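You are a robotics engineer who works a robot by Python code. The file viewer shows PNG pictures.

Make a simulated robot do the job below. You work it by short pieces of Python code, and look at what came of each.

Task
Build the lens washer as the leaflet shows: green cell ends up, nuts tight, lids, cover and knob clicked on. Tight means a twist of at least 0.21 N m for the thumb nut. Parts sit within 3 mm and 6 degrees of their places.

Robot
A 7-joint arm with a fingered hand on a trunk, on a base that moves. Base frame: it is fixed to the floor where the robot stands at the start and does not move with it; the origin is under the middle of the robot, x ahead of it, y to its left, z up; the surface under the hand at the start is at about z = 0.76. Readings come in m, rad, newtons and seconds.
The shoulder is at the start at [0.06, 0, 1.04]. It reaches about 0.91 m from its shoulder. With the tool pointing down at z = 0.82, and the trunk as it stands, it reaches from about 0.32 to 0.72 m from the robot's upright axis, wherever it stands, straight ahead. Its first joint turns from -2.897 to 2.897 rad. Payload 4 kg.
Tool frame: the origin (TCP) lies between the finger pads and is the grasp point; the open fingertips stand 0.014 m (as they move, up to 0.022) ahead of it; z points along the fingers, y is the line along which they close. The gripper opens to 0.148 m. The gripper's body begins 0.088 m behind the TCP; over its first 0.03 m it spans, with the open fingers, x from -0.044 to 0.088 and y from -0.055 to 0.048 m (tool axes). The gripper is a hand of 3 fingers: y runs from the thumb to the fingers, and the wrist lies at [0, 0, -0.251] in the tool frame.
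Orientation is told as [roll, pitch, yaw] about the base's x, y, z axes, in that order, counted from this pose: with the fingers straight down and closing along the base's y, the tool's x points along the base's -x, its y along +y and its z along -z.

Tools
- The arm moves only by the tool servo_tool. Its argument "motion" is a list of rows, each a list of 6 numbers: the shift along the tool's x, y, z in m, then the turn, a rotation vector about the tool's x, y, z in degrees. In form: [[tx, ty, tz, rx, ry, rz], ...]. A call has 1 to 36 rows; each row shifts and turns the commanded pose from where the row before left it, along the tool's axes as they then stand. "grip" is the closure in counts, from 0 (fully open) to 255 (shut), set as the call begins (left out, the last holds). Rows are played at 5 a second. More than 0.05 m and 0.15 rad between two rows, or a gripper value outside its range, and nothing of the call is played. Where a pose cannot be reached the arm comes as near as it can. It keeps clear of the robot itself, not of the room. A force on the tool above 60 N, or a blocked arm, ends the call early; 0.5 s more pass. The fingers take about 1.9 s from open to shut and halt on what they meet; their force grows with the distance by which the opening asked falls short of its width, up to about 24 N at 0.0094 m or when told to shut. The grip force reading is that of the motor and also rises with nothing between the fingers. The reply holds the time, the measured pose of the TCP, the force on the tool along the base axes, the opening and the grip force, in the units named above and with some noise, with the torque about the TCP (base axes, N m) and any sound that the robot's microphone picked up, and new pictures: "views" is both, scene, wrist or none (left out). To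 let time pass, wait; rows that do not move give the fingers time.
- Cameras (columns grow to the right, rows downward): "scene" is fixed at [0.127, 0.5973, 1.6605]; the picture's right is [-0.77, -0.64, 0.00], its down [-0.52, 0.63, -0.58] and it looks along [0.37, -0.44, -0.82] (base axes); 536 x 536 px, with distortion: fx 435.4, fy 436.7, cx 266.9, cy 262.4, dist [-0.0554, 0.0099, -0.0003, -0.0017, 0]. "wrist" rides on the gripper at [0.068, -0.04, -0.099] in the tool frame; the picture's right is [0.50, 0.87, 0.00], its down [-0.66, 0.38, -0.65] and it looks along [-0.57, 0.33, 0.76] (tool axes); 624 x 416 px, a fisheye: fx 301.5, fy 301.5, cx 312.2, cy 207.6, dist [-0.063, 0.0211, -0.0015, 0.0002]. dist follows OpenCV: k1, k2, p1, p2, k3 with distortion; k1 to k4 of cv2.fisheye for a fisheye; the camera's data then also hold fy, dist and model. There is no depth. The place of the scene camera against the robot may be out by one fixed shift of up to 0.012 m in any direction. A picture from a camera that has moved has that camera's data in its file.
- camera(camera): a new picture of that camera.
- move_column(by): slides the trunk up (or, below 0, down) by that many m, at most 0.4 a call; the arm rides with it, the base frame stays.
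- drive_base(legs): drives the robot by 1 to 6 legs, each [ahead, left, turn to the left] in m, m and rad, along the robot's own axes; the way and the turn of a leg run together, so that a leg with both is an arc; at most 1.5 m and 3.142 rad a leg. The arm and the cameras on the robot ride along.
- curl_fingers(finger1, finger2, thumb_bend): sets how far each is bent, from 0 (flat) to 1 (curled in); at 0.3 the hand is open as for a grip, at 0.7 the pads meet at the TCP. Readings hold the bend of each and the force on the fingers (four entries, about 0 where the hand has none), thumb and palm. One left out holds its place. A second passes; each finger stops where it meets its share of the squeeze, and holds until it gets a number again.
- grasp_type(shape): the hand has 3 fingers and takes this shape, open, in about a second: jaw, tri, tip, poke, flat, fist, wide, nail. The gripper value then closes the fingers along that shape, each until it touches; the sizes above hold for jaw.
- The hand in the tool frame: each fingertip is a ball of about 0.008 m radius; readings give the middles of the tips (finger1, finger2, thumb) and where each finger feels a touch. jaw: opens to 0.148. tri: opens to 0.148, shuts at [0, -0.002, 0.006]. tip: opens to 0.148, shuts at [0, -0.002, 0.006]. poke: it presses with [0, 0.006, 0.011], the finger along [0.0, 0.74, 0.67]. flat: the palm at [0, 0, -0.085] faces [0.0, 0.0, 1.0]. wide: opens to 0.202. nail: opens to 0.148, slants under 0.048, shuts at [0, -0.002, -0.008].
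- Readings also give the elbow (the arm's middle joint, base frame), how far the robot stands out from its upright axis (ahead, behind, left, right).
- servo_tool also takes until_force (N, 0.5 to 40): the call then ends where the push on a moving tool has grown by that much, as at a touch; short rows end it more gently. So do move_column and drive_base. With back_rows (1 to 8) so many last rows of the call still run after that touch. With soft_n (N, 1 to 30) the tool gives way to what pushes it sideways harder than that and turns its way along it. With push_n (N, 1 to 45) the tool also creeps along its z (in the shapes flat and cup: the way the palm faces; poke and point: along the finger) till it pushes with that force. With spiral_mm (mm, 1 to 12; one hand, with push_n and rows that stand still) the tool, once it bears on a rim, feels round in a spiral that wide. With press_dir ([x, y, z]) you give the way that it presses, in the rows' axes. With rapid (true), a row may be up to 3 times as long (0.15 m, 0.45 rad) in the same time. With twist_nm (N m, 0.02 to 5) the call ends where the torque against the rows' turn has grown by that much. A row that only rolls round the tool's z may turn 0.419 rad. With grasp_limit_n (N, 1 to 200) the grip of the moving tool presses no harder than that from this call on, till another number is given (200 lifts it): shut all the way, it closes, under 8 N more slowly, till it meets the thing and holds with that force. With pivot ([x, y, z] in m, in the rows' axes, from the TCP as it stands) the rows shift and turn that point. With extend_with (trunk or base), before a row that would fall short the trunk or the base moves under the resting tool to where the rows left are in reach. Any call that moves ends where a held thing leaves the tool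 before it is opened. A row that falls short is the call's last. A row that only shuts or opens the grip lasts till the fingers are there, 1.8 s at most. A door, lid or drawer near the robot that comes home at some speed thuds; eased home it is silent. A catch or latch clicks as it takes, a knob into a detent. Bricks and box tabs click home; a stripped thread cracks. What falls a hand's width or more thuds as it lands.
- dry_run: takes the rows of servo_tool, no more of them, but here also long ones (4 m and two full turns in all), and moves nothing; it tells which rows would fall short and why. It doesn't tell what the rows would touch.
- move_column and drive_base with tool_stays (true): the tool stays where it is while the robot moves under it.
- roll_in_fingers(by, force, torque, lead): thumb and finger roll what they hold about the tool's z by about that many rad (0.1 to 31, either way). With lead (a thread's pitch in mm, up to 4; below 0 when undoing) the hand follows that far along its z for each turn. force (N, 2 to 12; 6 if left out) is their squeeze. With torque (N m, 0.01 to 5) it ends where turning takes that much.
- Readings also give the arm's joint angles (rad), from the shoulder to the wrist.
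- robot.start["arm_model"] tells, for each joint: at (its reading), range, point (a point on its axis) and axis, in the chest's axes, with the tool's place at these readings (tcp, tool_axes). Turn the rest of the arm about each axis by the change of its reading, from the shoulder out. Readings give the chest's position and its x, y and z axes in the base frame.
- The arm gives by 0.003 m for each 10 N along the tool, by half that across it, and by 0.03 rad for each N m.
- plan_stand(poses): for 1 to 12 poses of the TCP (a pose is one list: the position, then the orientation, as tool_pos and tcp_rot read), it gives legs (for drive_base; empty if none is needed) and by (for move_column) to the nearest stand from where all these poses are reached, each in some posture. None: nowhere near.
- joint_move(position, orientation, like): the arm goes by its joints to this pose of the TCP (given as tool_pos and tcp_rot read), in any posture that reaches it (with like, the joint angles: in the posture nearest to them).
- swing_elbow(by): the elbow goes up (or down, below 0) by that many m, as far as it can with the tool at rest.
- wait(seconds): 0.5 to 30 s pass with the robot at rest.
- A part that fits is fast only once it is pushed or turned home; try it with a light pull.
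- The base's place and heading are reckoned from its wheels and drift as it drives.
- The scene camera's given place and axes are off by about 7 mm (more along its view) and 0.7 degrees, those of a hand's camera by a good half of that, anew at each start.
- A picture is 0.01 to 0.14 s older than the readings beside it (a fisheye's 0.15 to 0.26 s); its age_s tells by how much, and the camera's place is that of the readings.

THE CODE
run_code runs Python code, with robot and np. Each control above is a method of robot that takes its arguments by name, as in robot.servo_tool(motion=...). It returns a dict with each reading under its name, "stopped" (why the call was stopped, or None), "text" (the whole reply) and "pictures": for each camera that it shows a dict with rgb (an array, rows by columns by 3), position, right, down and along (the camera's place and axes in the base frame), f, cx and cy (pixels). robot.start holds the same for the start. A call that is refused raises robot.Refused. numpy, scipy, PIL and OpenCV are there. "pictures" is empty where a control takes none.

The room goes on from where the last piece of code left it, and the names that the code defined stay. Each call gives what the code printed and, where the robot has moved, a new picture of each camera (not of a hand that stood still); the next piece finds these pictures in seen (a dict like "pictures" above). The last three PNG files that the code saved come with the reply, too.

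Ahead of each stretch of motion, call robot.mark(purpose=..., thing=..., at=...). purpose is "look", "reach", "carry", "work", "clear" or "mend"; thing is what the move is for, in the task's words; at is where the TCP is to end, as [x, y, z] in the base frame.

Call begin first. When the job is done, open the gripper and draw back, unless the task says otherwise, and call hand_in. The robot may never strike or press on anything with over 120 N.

Request:
begin()

```text
The code runs in /workdir/runs/start0.
clock: 0.0
tool_pos: [0.3943, -0.0286, 1.0139]
tcp_rot: [-0.001, 0.0, 0.0]
force: [-0.2, -0.2, -0.5]
torque: [0.0, 0.03, -0.02]
gripper_width: 0.1481
finger_force: 0.0
shape: jaw
bend: [0.3, 0.3, 0.3]
finger forces: [0.1, 0.1, 0.0, 0.0, 0.1, 0.1]
fingertips: [[0.0707, 0.0401, 0.0058], [-0.0708, 0.0417, 0.0067], [0.0004, -0.0819, 0.0068]]
joint angles: [-0.086, -0.017, -0.169, 2.053, -0.003, 1.105, -1.653]
elbow: [0.0912, -0.0056, 1.3796]
trunk travel left (down, up): [-0.475, 0.115]
robot x, y, heading: [-0.0008, 0.0011, 0.002]
stands out: [0.478, 0.285, 0.329, 0.261]
chest position: [-0.0006, 0.0008, 1.0397]
chest axes: [[1.0, 0.0, 0.0], [0.0, 1.0, -0.0001], [0.0, 0.0001, 1.0]]
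at 0 s; pictures: scene, wrist
```

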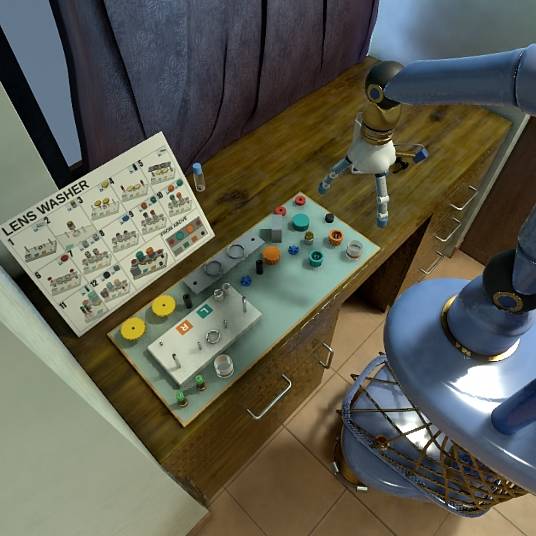

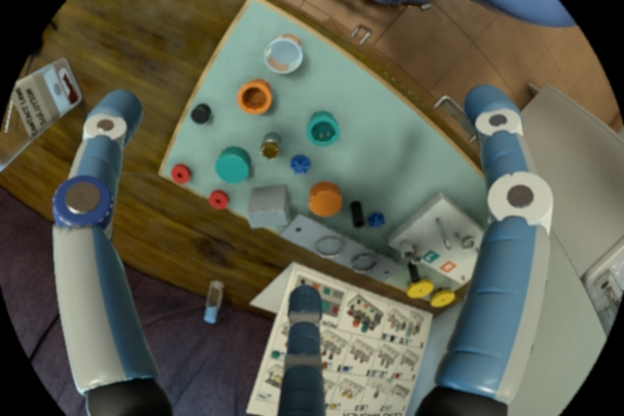

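```python
import cv2, os
from PIL import Image
S=robot.start
print(S.keys())
for k,v in S['pictures'].items():
    print(k,{a:(b if a!='rgb' else b.shape) for a,b in v.items()})
print(S['arm_model'])
def crop(img,box,s,name):
    im=Image.fromarray(img).crop(box); im=im.resize((int(im.width*s),int(im.height*s)),Image.LANCZOS); im.save(name); return im
# average multiple frames
fr=[robot.camera(camera='scene')['pictures']['scene']['rgb'].astype(float) for i in range(8)]
sc0=np.mean(fr,0).clip(0,255).astype(np.uint8)
crop(sc0,(0,120,230,345),5,'leaf.png')
crop(sc0,(100,180,390,435),4.5,'mat.png')
print(os.getcwd(), os.listdir('.'))
```

```text
dict_keys(['stopped', 'text', 'clock', 'tool_pos', 'tcp_rot', 'force', 'torque', 'gripper_width', 'finger_force', 'shape', 'bend', 'finger forces', 'fingertips', 'joint angles', 'elbow', 'trunk travel left (down, up)', 'robot x, y, heading', 'stands out', 'chest position', 'chest axes', 'pictures', 'arm_model'])
scene {'position': array([0.127 , 0.5973, 1.6605]), 'right': array([-0.77  , -0.6381,  0.    ]), 'down': array([-0.5215,  0.6293, -0.5762]), 'along': array([ 0.3677, -0.4437, -0.8173]), 'f': 435.4, 'cx': 266.9, 'cy': 262.4, 'fy': 436.7, 'dist': array([-0.0554,  0.0099, -0.0003, -0.0017,  0.    ]), 'model': 'radial', 'age_s': 0.073, 'rgb': (536, 536, 3)}
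wrist {'position': array([ 0.3275, -0.0683,  1.1134]), 'right': array([-4.998e-01,  8.662e-01, -8.000e-04]), 'down': array([0.6565, 0.3793, 0.652 ]), 'along': array([ 0.565 ,  0.3254, -0.7582]), 'f': 301.5, 'cx': 312.2, 'cy': 207.6, 'fy': 301.5, 'dist': array([-0.063 ,  0.0211, -0.0015,  0.0002]), 'model': 'fisheye', 'age_s': 0.237, 'rgb': (416, 624, 3)}
{'at': [-0.08587, -0.01745, -0.16877, 2.05321, -0.00332, 1.10549, -1.65213], 'range': [[-2.86234, 2.86234], [-1.46608, 2.05949], [-2.56563, 2.56563], [0.03491, 2.56563], [-2.86234, 2.86234], [-2.00713, 2.00713], [-3.00197, 3.00197]], 'point': [[0.06, -0.0001, -0.1617], [0.06, -0.0001, 0.0002], [0.0582, -0.0002, 0.1012], [0.0905, -0.0036, 0.3374], [0.199, -0.0126, 0.3236], [0.3949, -0.0286, 0.2249], [0.3949, -0.0286, 0.1549]], 'axis': [[0.0, 0.0001, -1.0], [-0.0857, 0.9963, 0.0001], [-0.0174, -0.0016, 0.9998], [0.0828, 0.9966, 0.003], [0.8907, -0.0727, -0.4487], [0.0814, 0.9967, 0.0], [0.0, 0.0, -1.0]], 'slides': [False, False, False, False, False, False, False], 'tcp': [0.3949, -0.0286, -0.0258], 'tool_axes': [[-1.0, 0.0001, 0.0], [0.0001, 1.0, 0.0], [0.0, 0.0, -1.0]]}
/workdir/runs/start0 ['mat.png', 'now.json', '.link', 'leaf.png', '.new', '.mark', '.shown', 'printed.txt', 'pics']
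at 0 s; pictures: leaf.png, mat.png
```

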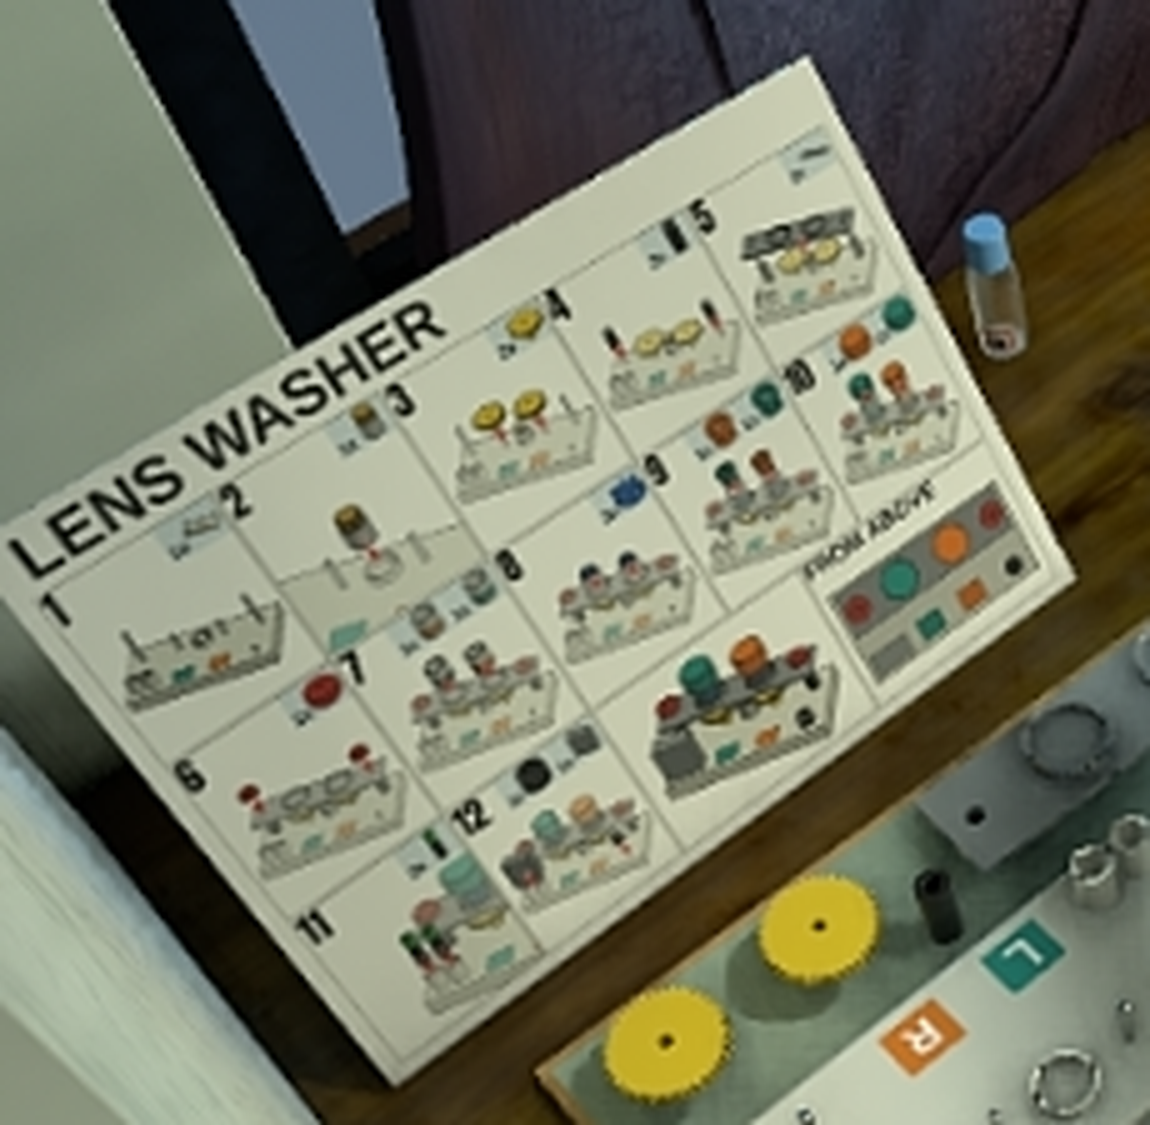

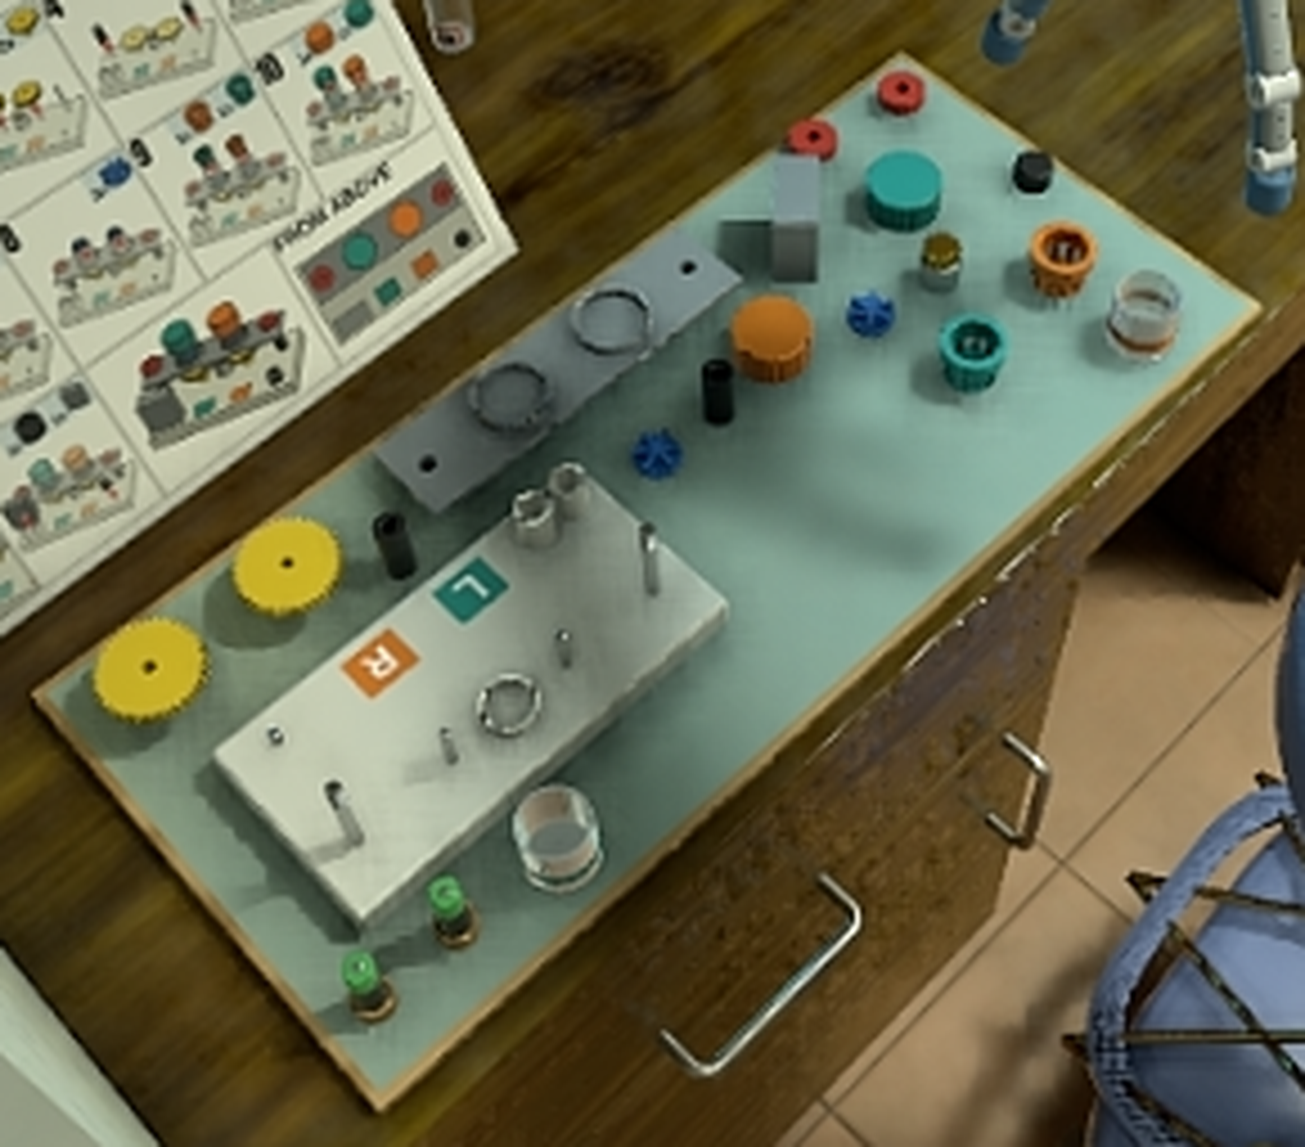

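```python
from scipy.spatial.transform import Rotation as Rot
np.set_printoptions(precision=4,suppress=True,linewidth=160)
def camR(c): return np.array([c['right'],c['down'],c['along']]).T
def proj(c,P):
    P=np.atleast_2d(np.asarray(P,float)); q=(P-c['position'])@camR(c); d=c['dist']
    if c['model']=='fisheye':
        r=np.hypot(q[:,0],q[:,1]); th=np.arctan2(r,q[:,2]); t2=th*th
        td=th*(1+d[0]*t2+d[1]*t2**2+d[2]*t2**3+d[3]*t2**4); s=td/np.maximum(r,1e-12)
        x=q[:,0]*s;y=q[:,1]*s
    else:
        a=q[:,0]/q[:,2];b=q[:,1]/q[:,2];r2=a*a+b*b;k=1+d[0]*r2+d[1]*r2**2+d[4]*r2**3
        x=a*k+2*d[2]*a*b+d[3]*(r2+2*a*a);y=b*k+d[2]*(r2+2*b*b)+2*d[3]*a*b
    return np.c_[x*c['f']+c['cx'],y*c['fy']+c['cy']]
def ray(c,uv):
    uv=np.atleast_2d(np.asarray(uv,float)); d=c['dist']
    if c['model']=='fisheye':
        x=(uv[:,0]-c['cx'])/c['f'];y=(uv[:,1]-c['cy'])/c['fy'];td=np.hypot(x,y);th=td.copy()
        for i in range(20):
            t2=th*th; th=td/(1+d[0]*t2+d[1]*t2**2+d[2]*t2**3+d[3]*t2**4)
        s=np.sin(th)/np.maximum(td,1e-12); v=np.c_[x*s,y*s,np.cos(th)]
    else:
        K=np.array([[c['f'],0,c['cx']],[0,c['fy'],c['cy']],[0,0,1]])
        p=cv2.undistortPoints(uv.reshape(-1,1,2),K,np.array(d)).reshape(-1,2); v=np.c_[p,np.ones(len(p))]
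    v=v@camR(c).T; return v/np.linalg.norm(v,axis=1,keepdims=True)
def onz(c,uv,z):
    v=ray(c,uv); t=(z-c['position'][2])/v[:,2]; return c['position']+v*t[:,None]
def tri(obs):
    A=np.zeros((3,3));b=np.zeros(3)
    for c,uv in obs:
        v=ray(c,uv)[0];M=np.eye(3)-np.outer(v,v);A+=M;b+=M@c['position']
    p=np.linalg.solve(A,b)
    return p,[np.round(proj(c,p)[0]-uv,1) for c,uv in obs]
def topview(c,img,xr,yr,z,ppm,name=None,grid=0.05):
    # up = +x, left = +y
    W=int((yr[1]-yr[0])*ppm);H=int((xr[1]-xr[0])*ppm)
    X,Y=np.meshgrid(xr[1]-np.arange(H)/ppm,yr[1]-np.arange(W)/ppm,indexing='ij')
    uv=proj(c,np.c_[X.ravel(),Y.ravel(),np.full(X.size,z)]).astype(np.float32)
    o=cv2.remap(img,uv[:,0].reshape(H,W),uv[:,1].reshape(H,W),cv2.INTER_CUBIC)
    if grid:
        for x in np.arange(np.ceil(xr[0]/grid)*grid,xr[1],grid):
            r=int(round((xr[1]-x)*ppm));cv2.line(o,(0,r),(12,r),(255,0,255),1);cv2.putText(o,'%.3f'%x,(14,r+4),0,0.4,(255,0,255),1)
            for y in np.arange(np.ceil(yr[0]/grid)*grid,yr[1],grid):
                cv2.drawMarker(o,(int(round((yr[1]-y)*ppm)),r),(255,0,255),cv2.MARKER_CROSS,5,1)
        for y in np.arange(np.ceil(yr[0]/grid)*grid,yr[1],grid):
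            q=int(round((yr[1]-y)*ppm));cv2.putText(o,'%.3f'%y,(q-18,12),0,0.4,(255,0,255),1)
    if name: Image.fromarray(o).save(name)
    return o
SC=dict(S['pictures']['scene']); SC['rgb']=sc0
W0=dict(S['pictures']['wrist'])
fr=[robot.camera(camera='wrist')['pictures']['wrist'] for i in range(8)]
print([f['position'] for f in fr])
w0=np.mean([f['rgb'].astype(float) for f in fr],0).clip(0,255).astype(np.uint8); W0['rgb']=w0
topview(SC,sc0,(0.32,0.70),(-0.12,0.58),0.765,2000,'t1.png')
topview(W0,w0,(0.32,0.70),(-0.12,0.58),0.765,2000,'t2.png')
crop(w0,(150,0,490,416),3.4,'w.png')
```

```text
[array([ 0.3275, -0.0683,  1.1134]), array([ 0.3275, -0.0683,  1.1134]), array([ 0.3275, -0.0683,  1.1134]), array([ 0.3275, -0.0683,  1.1134]), array([ 0.3275, -0.0683,  1.1134]), array([ 0.3275, -0.0683,  1.1134]), array([ 0.3275, -0.0683,  1.1134]), array([ 0.3275, -0.0683,  1.1134])]
at 0 s; pictures: t1.png, t2.png, w.png
```

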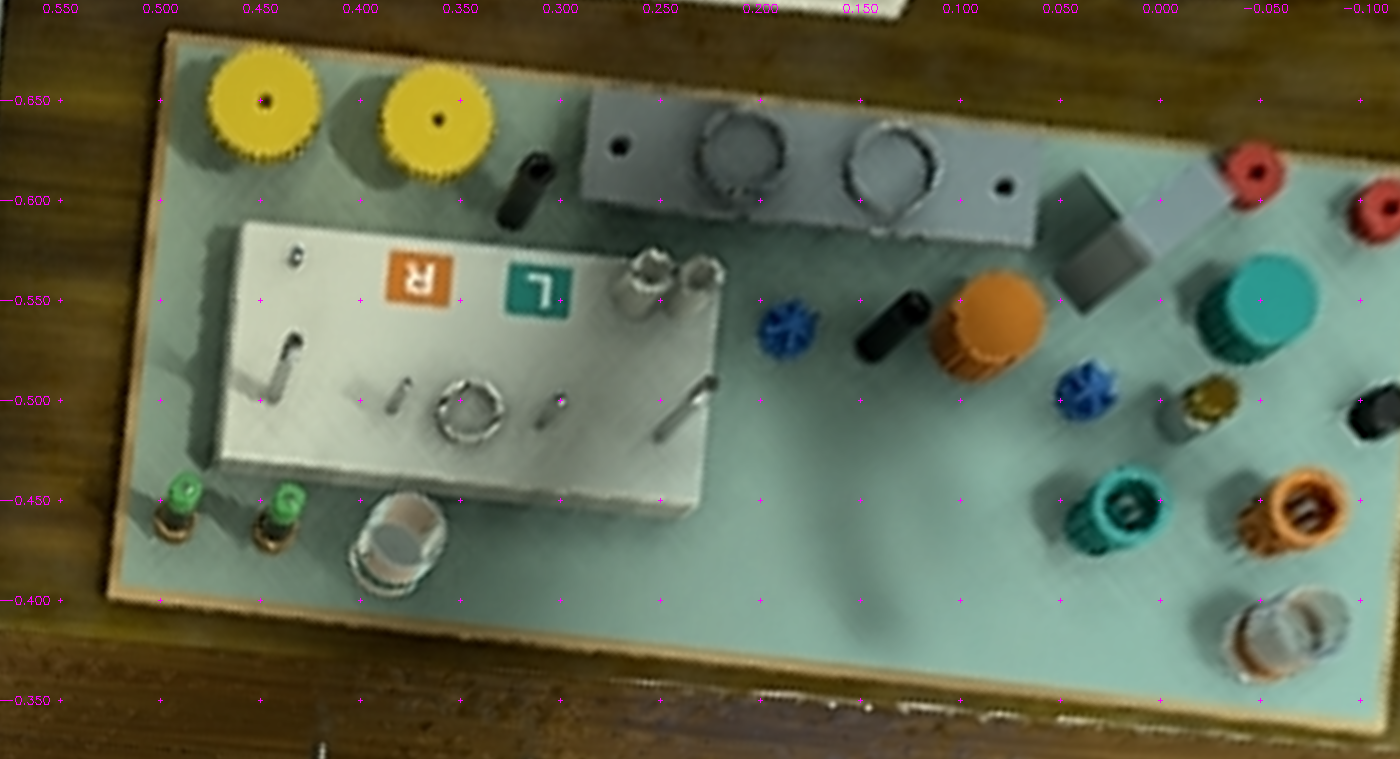

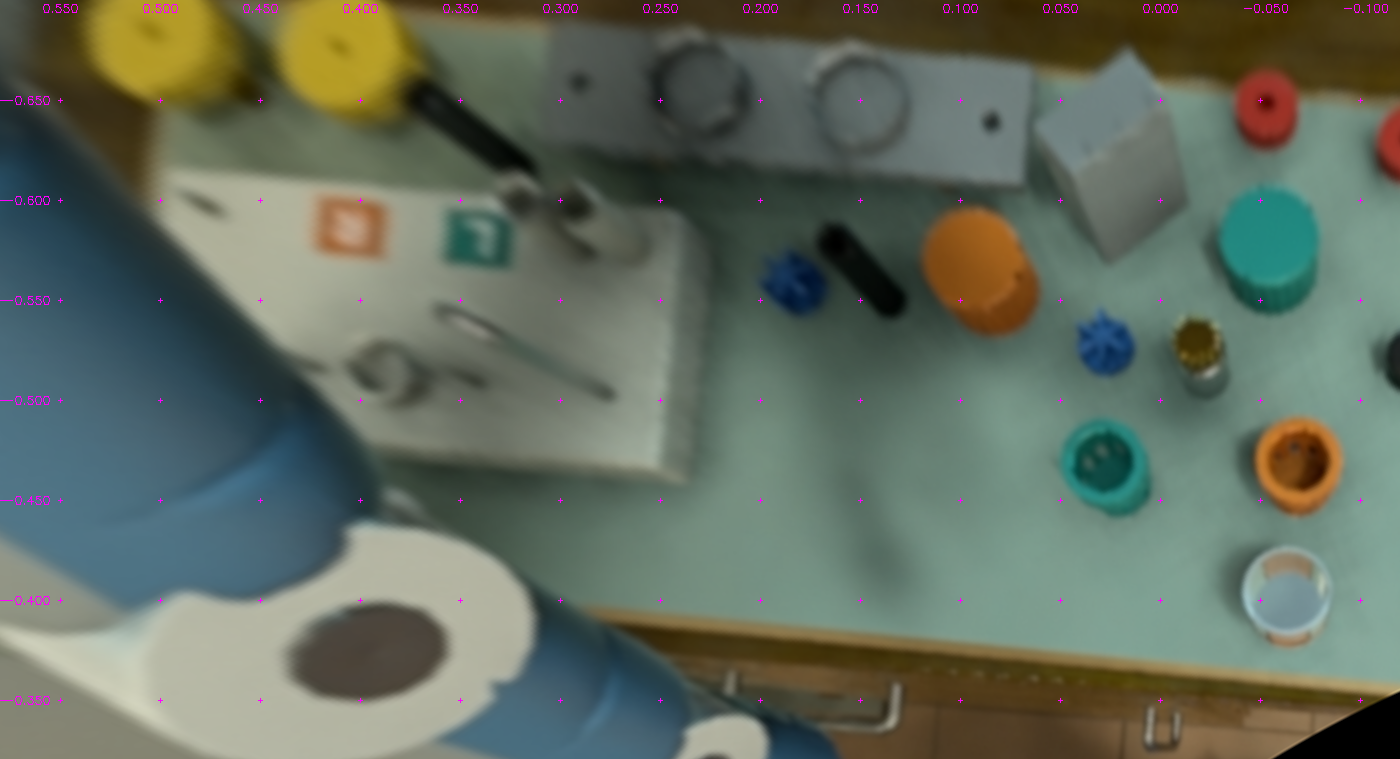

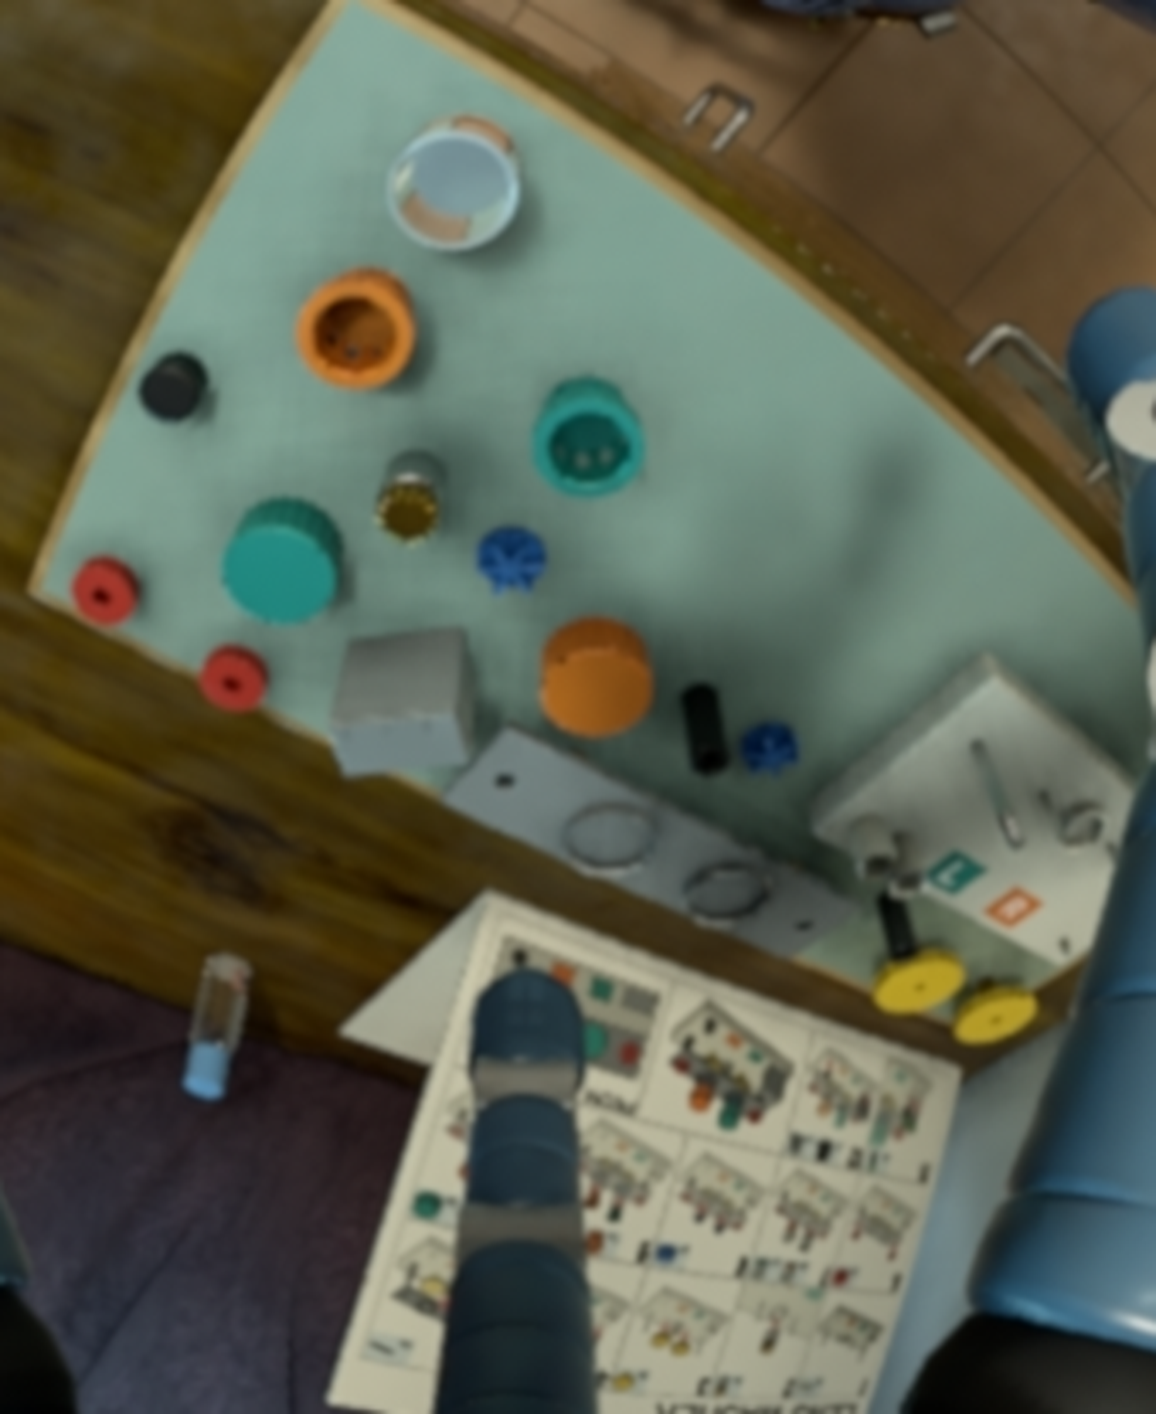

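```python
src=np.float32([[-2,225],[161.5,131.2],[215,236],[79,337]])
dst=np.float32([[0,0],[1500,0],[1500,1060],[0,1060]])
Hh=cv2.getPerspectiveTransform(src,dst)
o=cv2.warpPerspective(sc0,Hh,(1500,1060),flags=cv2.INTER_LANCZOS4)
o=cv2.addWeighted(o,1.8,cv2.GaussianBlur(o,(0,0),6),-0.8,0)
Image.fromarray(o).save('leaf.png')
# room
for n,uv,z in [('cab corner floor',(207,512),0),('cab corner top',(160,462),0.76),('desk L front',(165,462),0.76),('leaf L',(79,337),0.76),('leaf R',(215,236),0.76),('bottle',(200,190),0.76),('handle',(258,417),0.65)]:
    print(n,onz(SC,uv,z))
poses=[[0.66,0.45,0.80,0,0,0],[0.645,-0.12,0.78,0,0,0],[0.40,-0.06,0.80,0,0,0],[0.45,0.49,0.80,0,0,0],[0.66,0.45,0.90,0,0,0],[0.645,-0.12,0.9,0,0,0],[0.42,0.2,0.8,0,0,0]]
r=robot.plan_stand(poses=poses);print(r['text'])
```

```text
cab corner floor [[0.3739 0.6144 0.    ]]
cab corner top [[0.3905 0.6028 0.76  ]]
desk L front [[0.3831 0.5966 0.76  ]]
leaf L [[0.7292 0.5413 0.76  ]]
leaf R [[0.6921 0.1304 0.76  ]]
bottle [[0.8419 0.0357 0.76  ]]
handle [[0.3221 0.3935 0.65  ]]
legs: [[0.075, 0.15, 0.0]]
by: 0.0
at 0 s; pictures: scene, wrist, leaf.png
```

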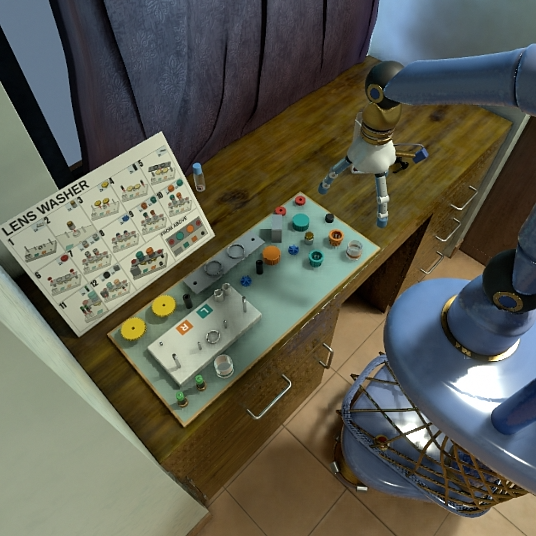

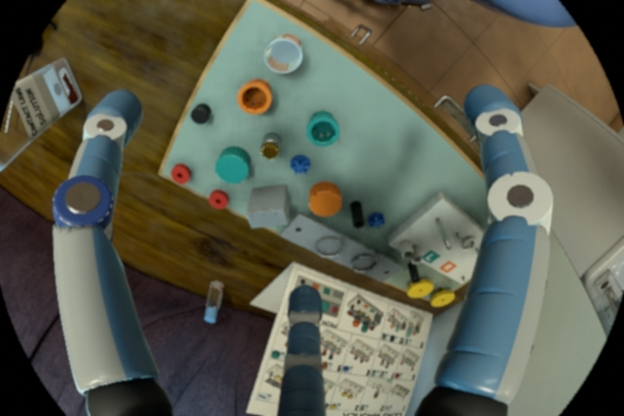

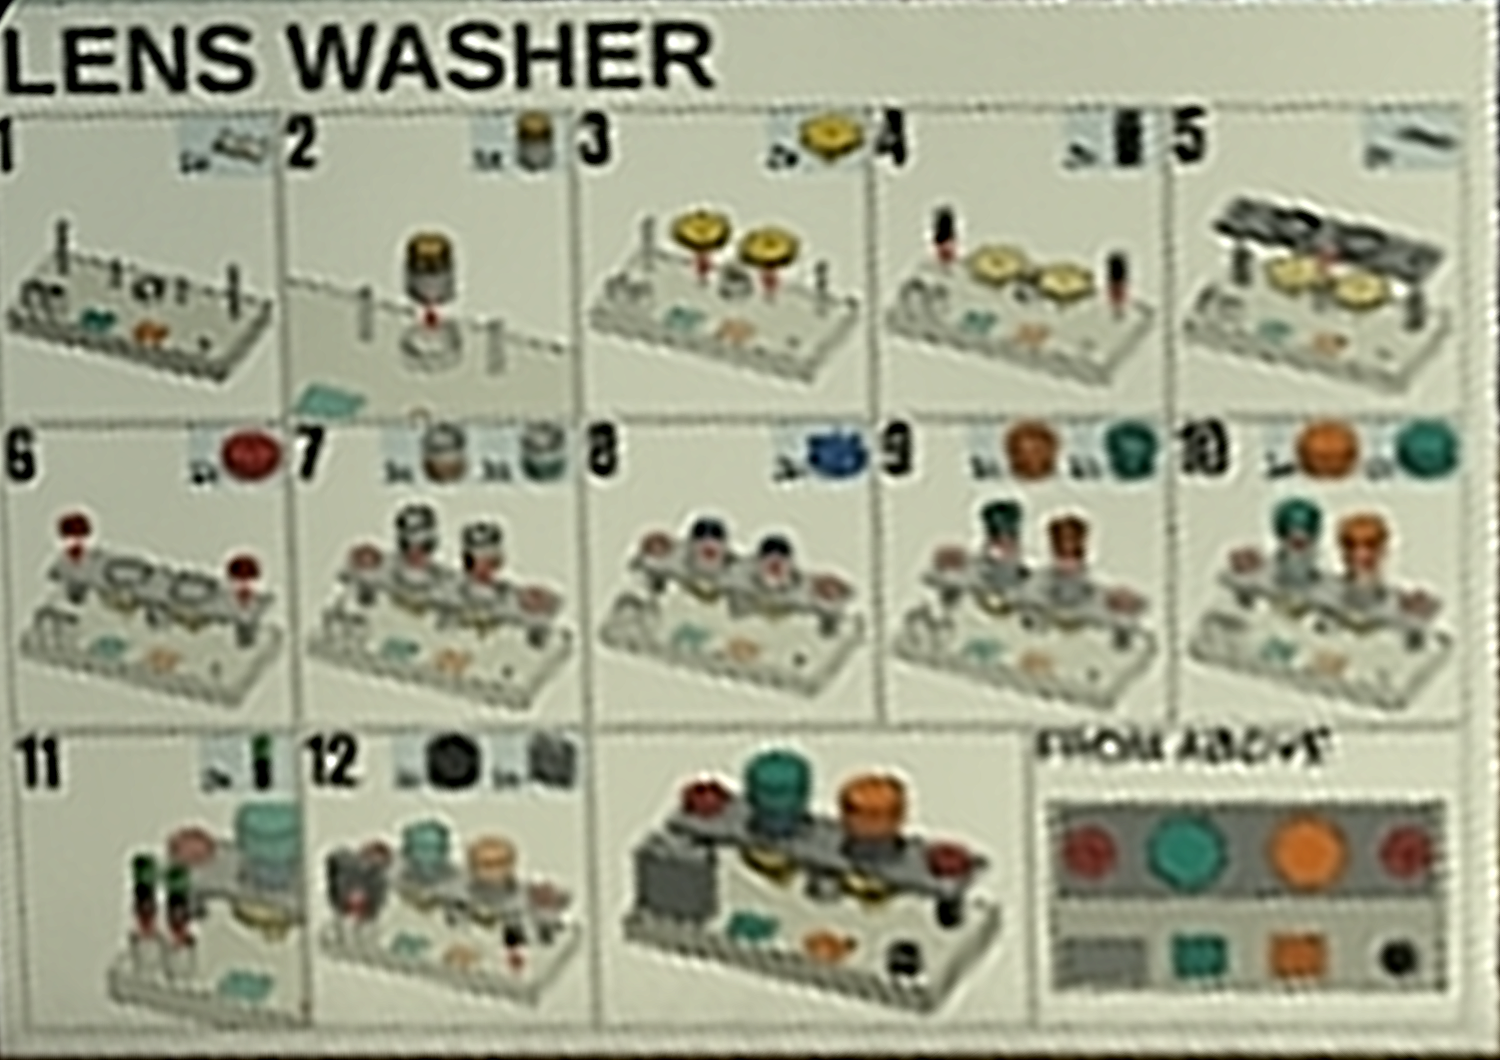

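```python
crop(sc0,(280,250,536,536),4,'a.png')
for n,uv,z in [('base edge',(341,410),0.3),('base edge',(341,410),0.15),('bumper',(335,470),0.05),('ring',(347,400),0.4),('top',(384,335),0.75),('top',(384,335),0.6)]:
    print(n,z,onz(SC,uv,z))
# handles triangulated
print(tri([(SC,(325,343)),(W0,(351,36))]))
# mat corners
print(tri([(SC,(300.3,191.3)),(W0,(158,174.5))]))
print(tri([(SC,(380.3,247.5)),(W0,(254,-3))]))
print('nut',tri([(SC,(300.4,199.3)),(W0,(179.5,174.8))]))
print('nut',tri([(SC,(280.8,210)),(W0,(218,200.5))]))
print('gear',tri([(SC,(163.6,304.8)),(W0,(420,290))]))
print('gear',tri([(SC,(133,327.8)),(W0,(442.3,299.5))]))
print('deck hole',tri([(SC,(252.7,239.2)),(W0,(298.2,229))]))
print('deck hole',tri([(SC,(195,282.9)),(W0,(386.3,271.7))]))
print('motor',tri([(SC,(308.8,235)),(W0,(269.7,150.5))]))
```

```text
base edge 0.3 [[0.2042 0.1426 0.3   ]]
base edge 0.15 [[0.2127 0.0925 0.15  ]]
bumper 0.05 [[0.1175 0.242  0.05  ]]
ring 0.4 [[0.2014 0.1408 0.4   ]]
top 0.75 [[0.1986 0.0879 0.75  ]]
top 0.6 [[0.2104 0.004  0.6   ]]
(array([0.3555, 0.0482, 0.429 ]), [array([-1.4, -0.7]), array([ 0.7, -1.8])])
(array([ 0.6257, -0.1498,  0.77  ]), [array([-1., -5.]), array([ 6.9, -6.6])])
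(array([ 0.3484, -0.1339,  0.736 ]), [array([-3. , -1.2]), array([ 1.8, -6. ])])
nut (array([ 0.6016, -0.116 ,  0.7792]), [array([-1.3, -4.8]), array([ 6.6, -6.9])])
nut (array([ 0.6188, -0.0493,  0.7785]), [array([-1.5, -4.6]), array([ 5.9, -6.5])])
gear (array([0.634 , 0.365 , 0.7943]), [array([-2.2, -3.8]), array([ 2.9, -4. ])])
gear (array([0.6421, 0.4494, 0.7944]), [array([-2.1, -3.5]), array([ 2.4, -3.3])])
deck hole (array([0.611 , 0.0787, 0.7787]), [array([-1.9, -4.1]), array([ 4.8, -6. ])])
deck hole (array([0.6293, 0.271 , 0.7804]), [array([-2.2, -3.9]), array([ 3.5, -4.7])])
motor (array([ 0.5051, -0.0198,  0.7834]), [array([-2.4, -3.6]), array([ 5.1, -7.3])])
at 0 s; pictures: a.png
```

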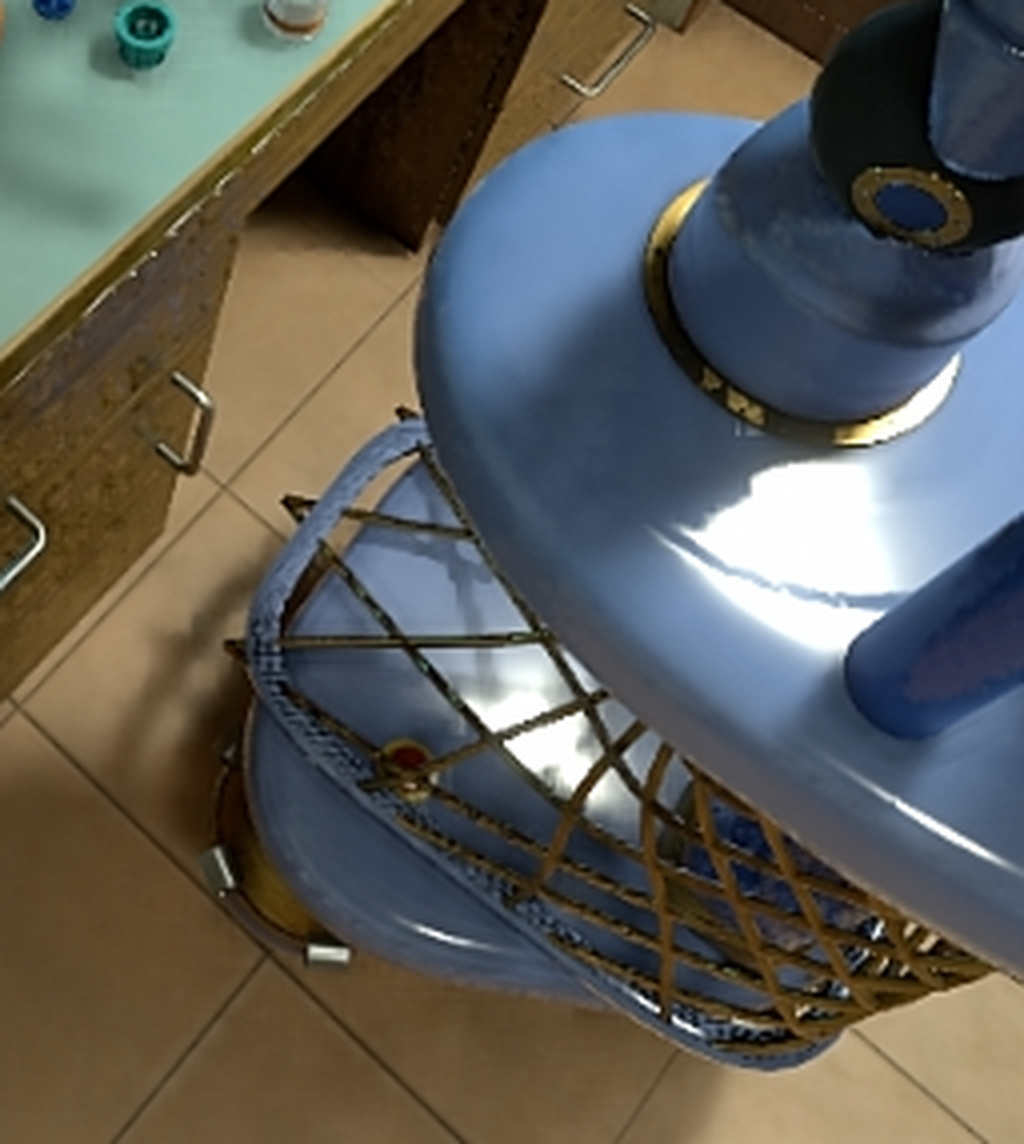

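```python
import pickle,time
R0=np.diag([-1.,1,-1])
def Rof(rpy): return Rot.from_euler('xyz',rpy).as_matrix()@R0
def rpyof(R): return Rot.from_matrix(R@R0.T).as_euler('xyz')
ST={'r':S}
VIEWS={}
def snap(name,n=4,cam='wrist'):
    rs=[robot.camera(camera=cam) for i in range(n)]
    c=dict(rs[-1]['pictures'][cam]); c['rgb']=np.mean([r['pictures'][cam]['rgb'].astype(float) for r in rs],0).round().clip(0,255).astype(np.uint8)
    c['read']={k:v for k,v in ST['r'].items() if k not in('pictures','text')}
    c['camread']={k:v for k,v in rs[-1].items() if k not in('pictures','text')}
    VIEWS[name]=c; return c
VIEWS['w0']=W0; W0['read']={k:v for k,v in S.items() if k not in('pictures','text')}; VIEWS['s0']=SC
robot.mark(purpose='reach',thing='a stand in reach of the motor and the base plate',at=[0.434,0.151,1.014])
r=robot.drive_base(legs=[[0.04,0.18,0.0]]);ST['r']=r;print(r['text'])
c=snap('w1',6);s=snap('s1',6,'scene')
print(c['camread'].keys(), s['position'],c['position'])
crop(c['rgb'],(0,0,624,416),2.4,'a.png')
```

```text
clock: 1.8
tool_pos: [0.435, 0.1468, 1.0134]
tcp_rot: [-0.001, 0.0, -0.002]
force: [-0.3, 0.0, 0.5]
torque: [0.01, 0.01, 0.0]
gripper_width: 0.1481
finger_force: 0.2
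shape: jaw
bend: [0.3, 0.3, 0.3]
finger forces: [0.0, 0.0, 0.1, 0.0, 0.1, 0.0]
fingertips: [[0.0707, 0.0401, 0.0058], [-0.0708, 0.0417, 0.0067], [0.0004, -0.0819, 0.0068]]
joint angles: [-0.086, -0.017, -0.169, 2.053, -0.003, 1.105, -1.653]
elbow: [0.1341, 0.1701, 1.3779]
trunk travel left (down, up): [-0.475, 0.115]
robot x, y, heading: [0.0387, 0.1717, -0.003]
stands out: [0.478, 0.326, 0.33, 0.305]
chest position: [0.0407, 0.1764, 1.0401]
chest axes: [[1.0, -0.0021, -0.0001], [0.0021, 1.0, -0.0004], [0.0001, 0.0004, 1.0]]
dict_keys(['stopped', 'taken']) [0.127  0.5973 1.6605] [0.3681 0.1081 1.1122]
at 2 s; pictures: scene, wrist, a.png
```

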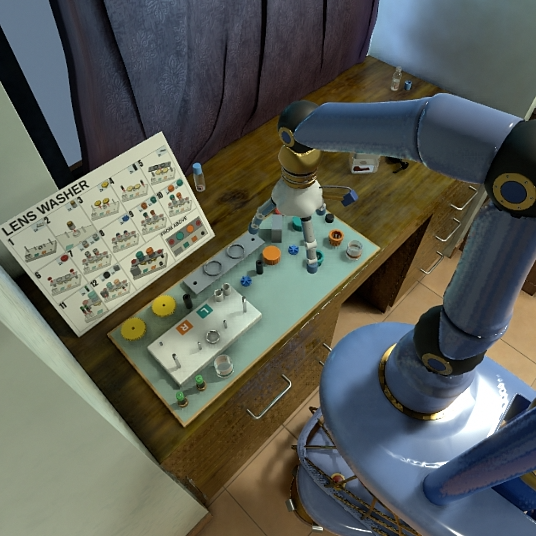

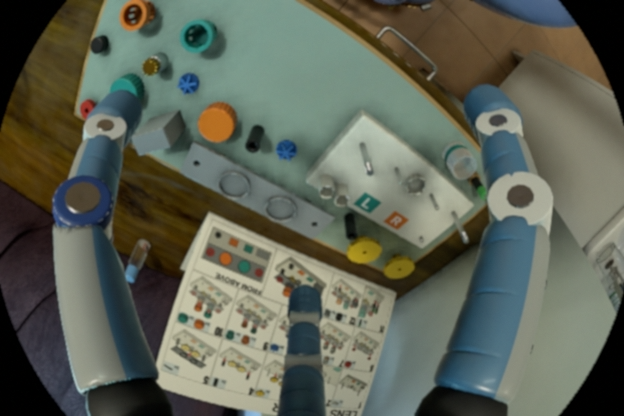

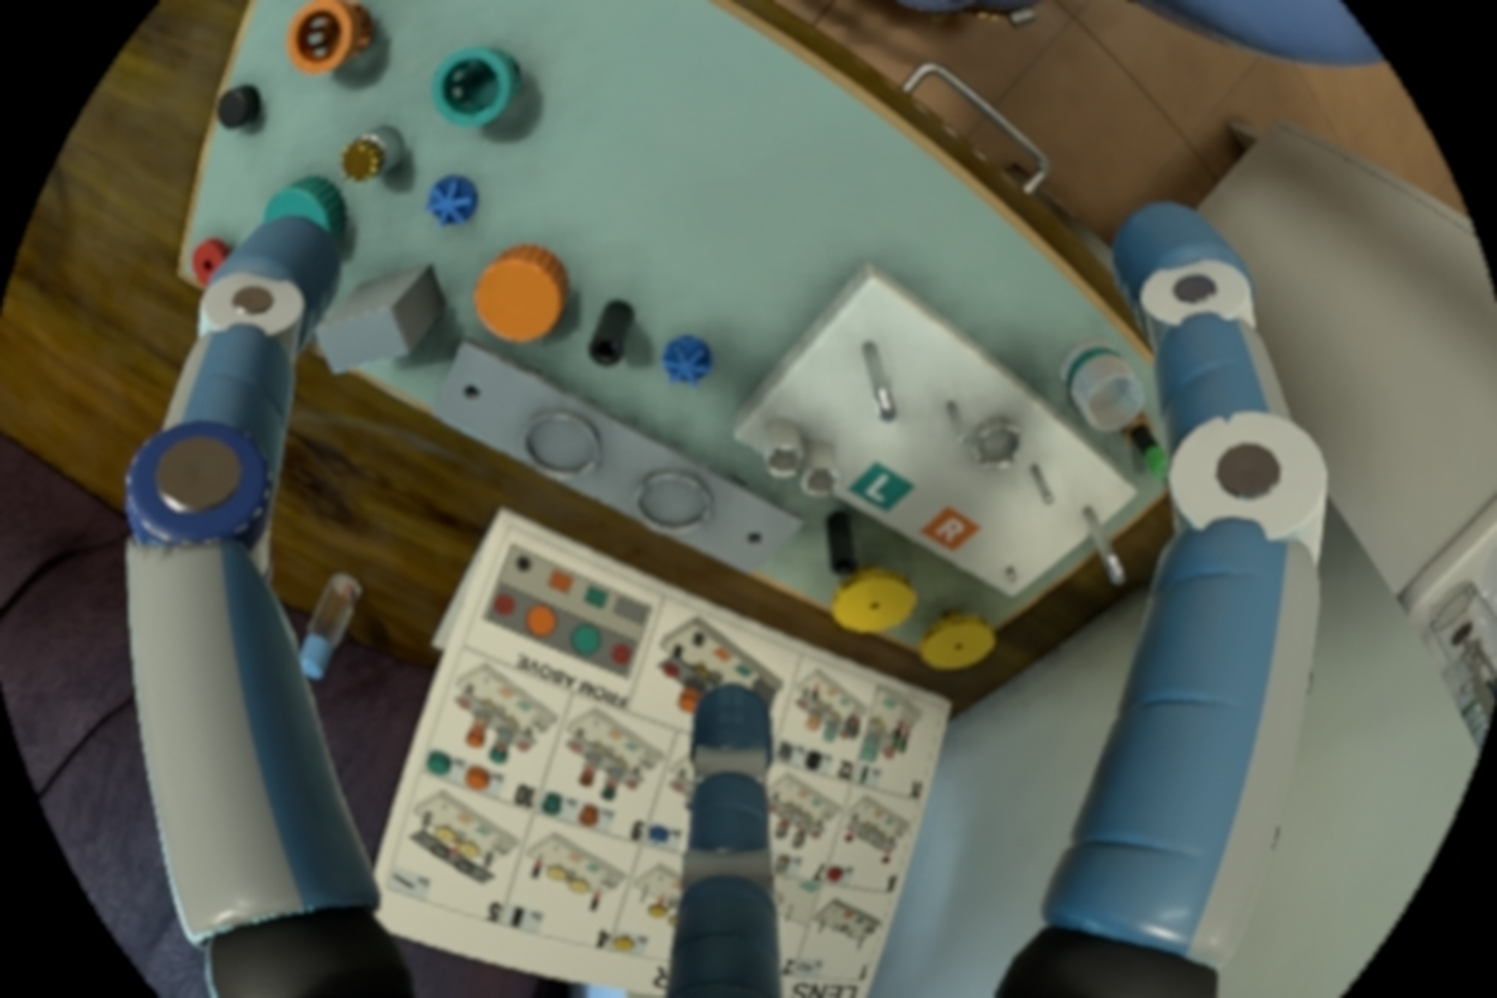

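```python
from scipy.spatial.transform import Slerp
def pose(r=None):
    r=r or ST['r']; return np.array(r['tool_pos'],float),Rof(r['tcp_rot'])
def Ryaw(deg): return Rof([0,0,np.radians(deg)])
def G(w): return int(round(np.clip(255*(1-w/0.148),0,255)))
def rows_from(p,R,poses):
    rows=[]
    for q,Q in poses:
        rows.append(list(R.T@(q-p))+list(np.degrees(Rot.from_matrix(R.T@Q).as_rotvec()))); p,R=q,Q
    return [[float(x) for x in row] for row in rows]
def plan(pts,R1=None,vmax=0.04,blend=0.03,rot=(0.0,1.0),vend=None,start=None,wmax=0.12):
    """smooth path through pts (rounded corners); turn spread over the fraction rot of the way"""
    p0,Ra=start or pose(); R1=Ra if R1 is None else R1
    P=[p0]+[np.array(q,float) for q in pts]; D=[P[0]]
    for i in range(1,len(P)-1):
        a=P[i-1]-P[i];b=P[i+1]-P[i];la=np.linalg.norm(a);lb=np.linalg.norm(b)
        if la<1e-6 or lb<1e-6: continue
        k=min(blend,la/2,lb/2);A=P[i]+a/la*k;B=P[i]+b/lb*k
        D+=[(1-t)**2*A+2*t*(1-t)*P[i]+t*t*B for t in np.linspace(0,1,12)]
    D.append(P[-1]);D=np.array(D);s=np.r_[0,np.cumsum(np.linalg.norm(np.diff(D,axis=0),axis=1))];L=max(s[-1],1e-9)
    rv=Rot.from_matrix(R1@Ra.T).as_rotvec()
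    for n in range(1,37):
        t=np.arange(n+1)/n; u=0.25*t+0.75*(1-np.cos(np.pi*t))/2
        w=np.clip((u-rot[0])/(rot[1]-rot[0]),0,1)
        if np.diff(u).max()*L<=vmax and np.diff(w).max()*np.linalg.norm(rv)<=wmax: break
    return [(np.array([np.interp(x*L,s,D[:,k]) for k in range(3)]),Rot.from_rotvec(rv*y).as_matrix()@Ra) for x,y in zip(u[1:],w[1:])]
def brief(r):
    p,R=pose(r)
    print('t=%.1f'%r['clock'],'p',p,'rpy',np.degrees(r['tcp_rot']).round(2),'F',r['force'],'T',r['torque'],'w',r['gripper_width'],'ff',r['finger_force'],'stop:',r['stopped'])
    known=('clock','tool_pos','tcp_rot','force:','torque:','gripper_width','finger_force','shape','bend','finger forces','fingertips','joint angles','elbow','trunk travel','robot x','stands out','chest')
    for l in r['text'].split('\n'):
        if l.strip() and not l.startswith(known): print('   >',l)
LOG=[]
def servo(rows,**kw):
    r=robot.servo_tool(motion=rows,**kw);ST['r']=r;LOG.append({k:v for k,v in r.items() if k!='pictures'});brief(r);return r
def go(pts,R1=None,still=0,vmax=0.04,blend=0.03,rot=(0,1),wmax=0.12,**kw):
    p,R=pose();rows=rows_from(p,R,plan(pts,R1,vmax,blend,rot,wmax=wmax))+[[0]*6]*still
    return servo(rows,**kw)
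robot.mark(purpose='reach',thing='motor',at=[0.515,-0.022,0.79])
r=go([[0.50,0.01,0.905]],Ryaw(0));print(r['text'])
c=snap('w2',6);s=snap('s2',4,'scene')
crop(c['rgb'],(0,0,624,416),2.4,'a.png')
```

```text
t=3.8 p [0.5007 0.009  0.9038] rpy [-0.06  0.   -0.11] F [-0.4, 0.7, 0.2] T [0.03, -0.03, -0.02] w 0.1481 ff 0.1 stop: None
   > joints allow a turn about the tool's z of: [5.934, -1.92]
clock: 3.8
tool_pos: [0.5007, 0.009, 0.9038]
tcp_rot: [-0.001, 0.0, -0.002]
force: [-0.4, 0.7, 0.2]
torque: [0.03, -0.03, -0.02]
gripper_width: 0.1481
finger_force: 0.1
shape: jaw
bend: [0.3, 0.3, 0.3]
finger forces: [0.0, 0.0, 0.1, 0.1, 0.0, 0.0]
fingertips: [[0.0707, 0.0401, 0.0058], [-0.0708, 0.0417, 0.0067], [0.0004, -0.0819, 0.0068]]
joint angles: [0.178, 0.405, -0.26, 1.881, 0.133, 0.873, -2.075]
elbow: [0.2603, 0.1376, 1.3369]
joints allow a turn about the tool's z of: [5.934, -1.92]
trunk travel left (down, up): [-0.475, 0.115]
robot x, y, heading: [0.0385, 0.1713, -0.003]
stands out: [0.543, 0.326, 0.329, 0.304]
chest position: [0.0405, 0.1742, 1.0398]
chest axes: [[1.0, -0.0021, -0.0001], [0.0021, 1.0, 0.0], [0.0001, 0.0, 1.0]]
at 4 s; pictures: scene, wrist, a.png
```

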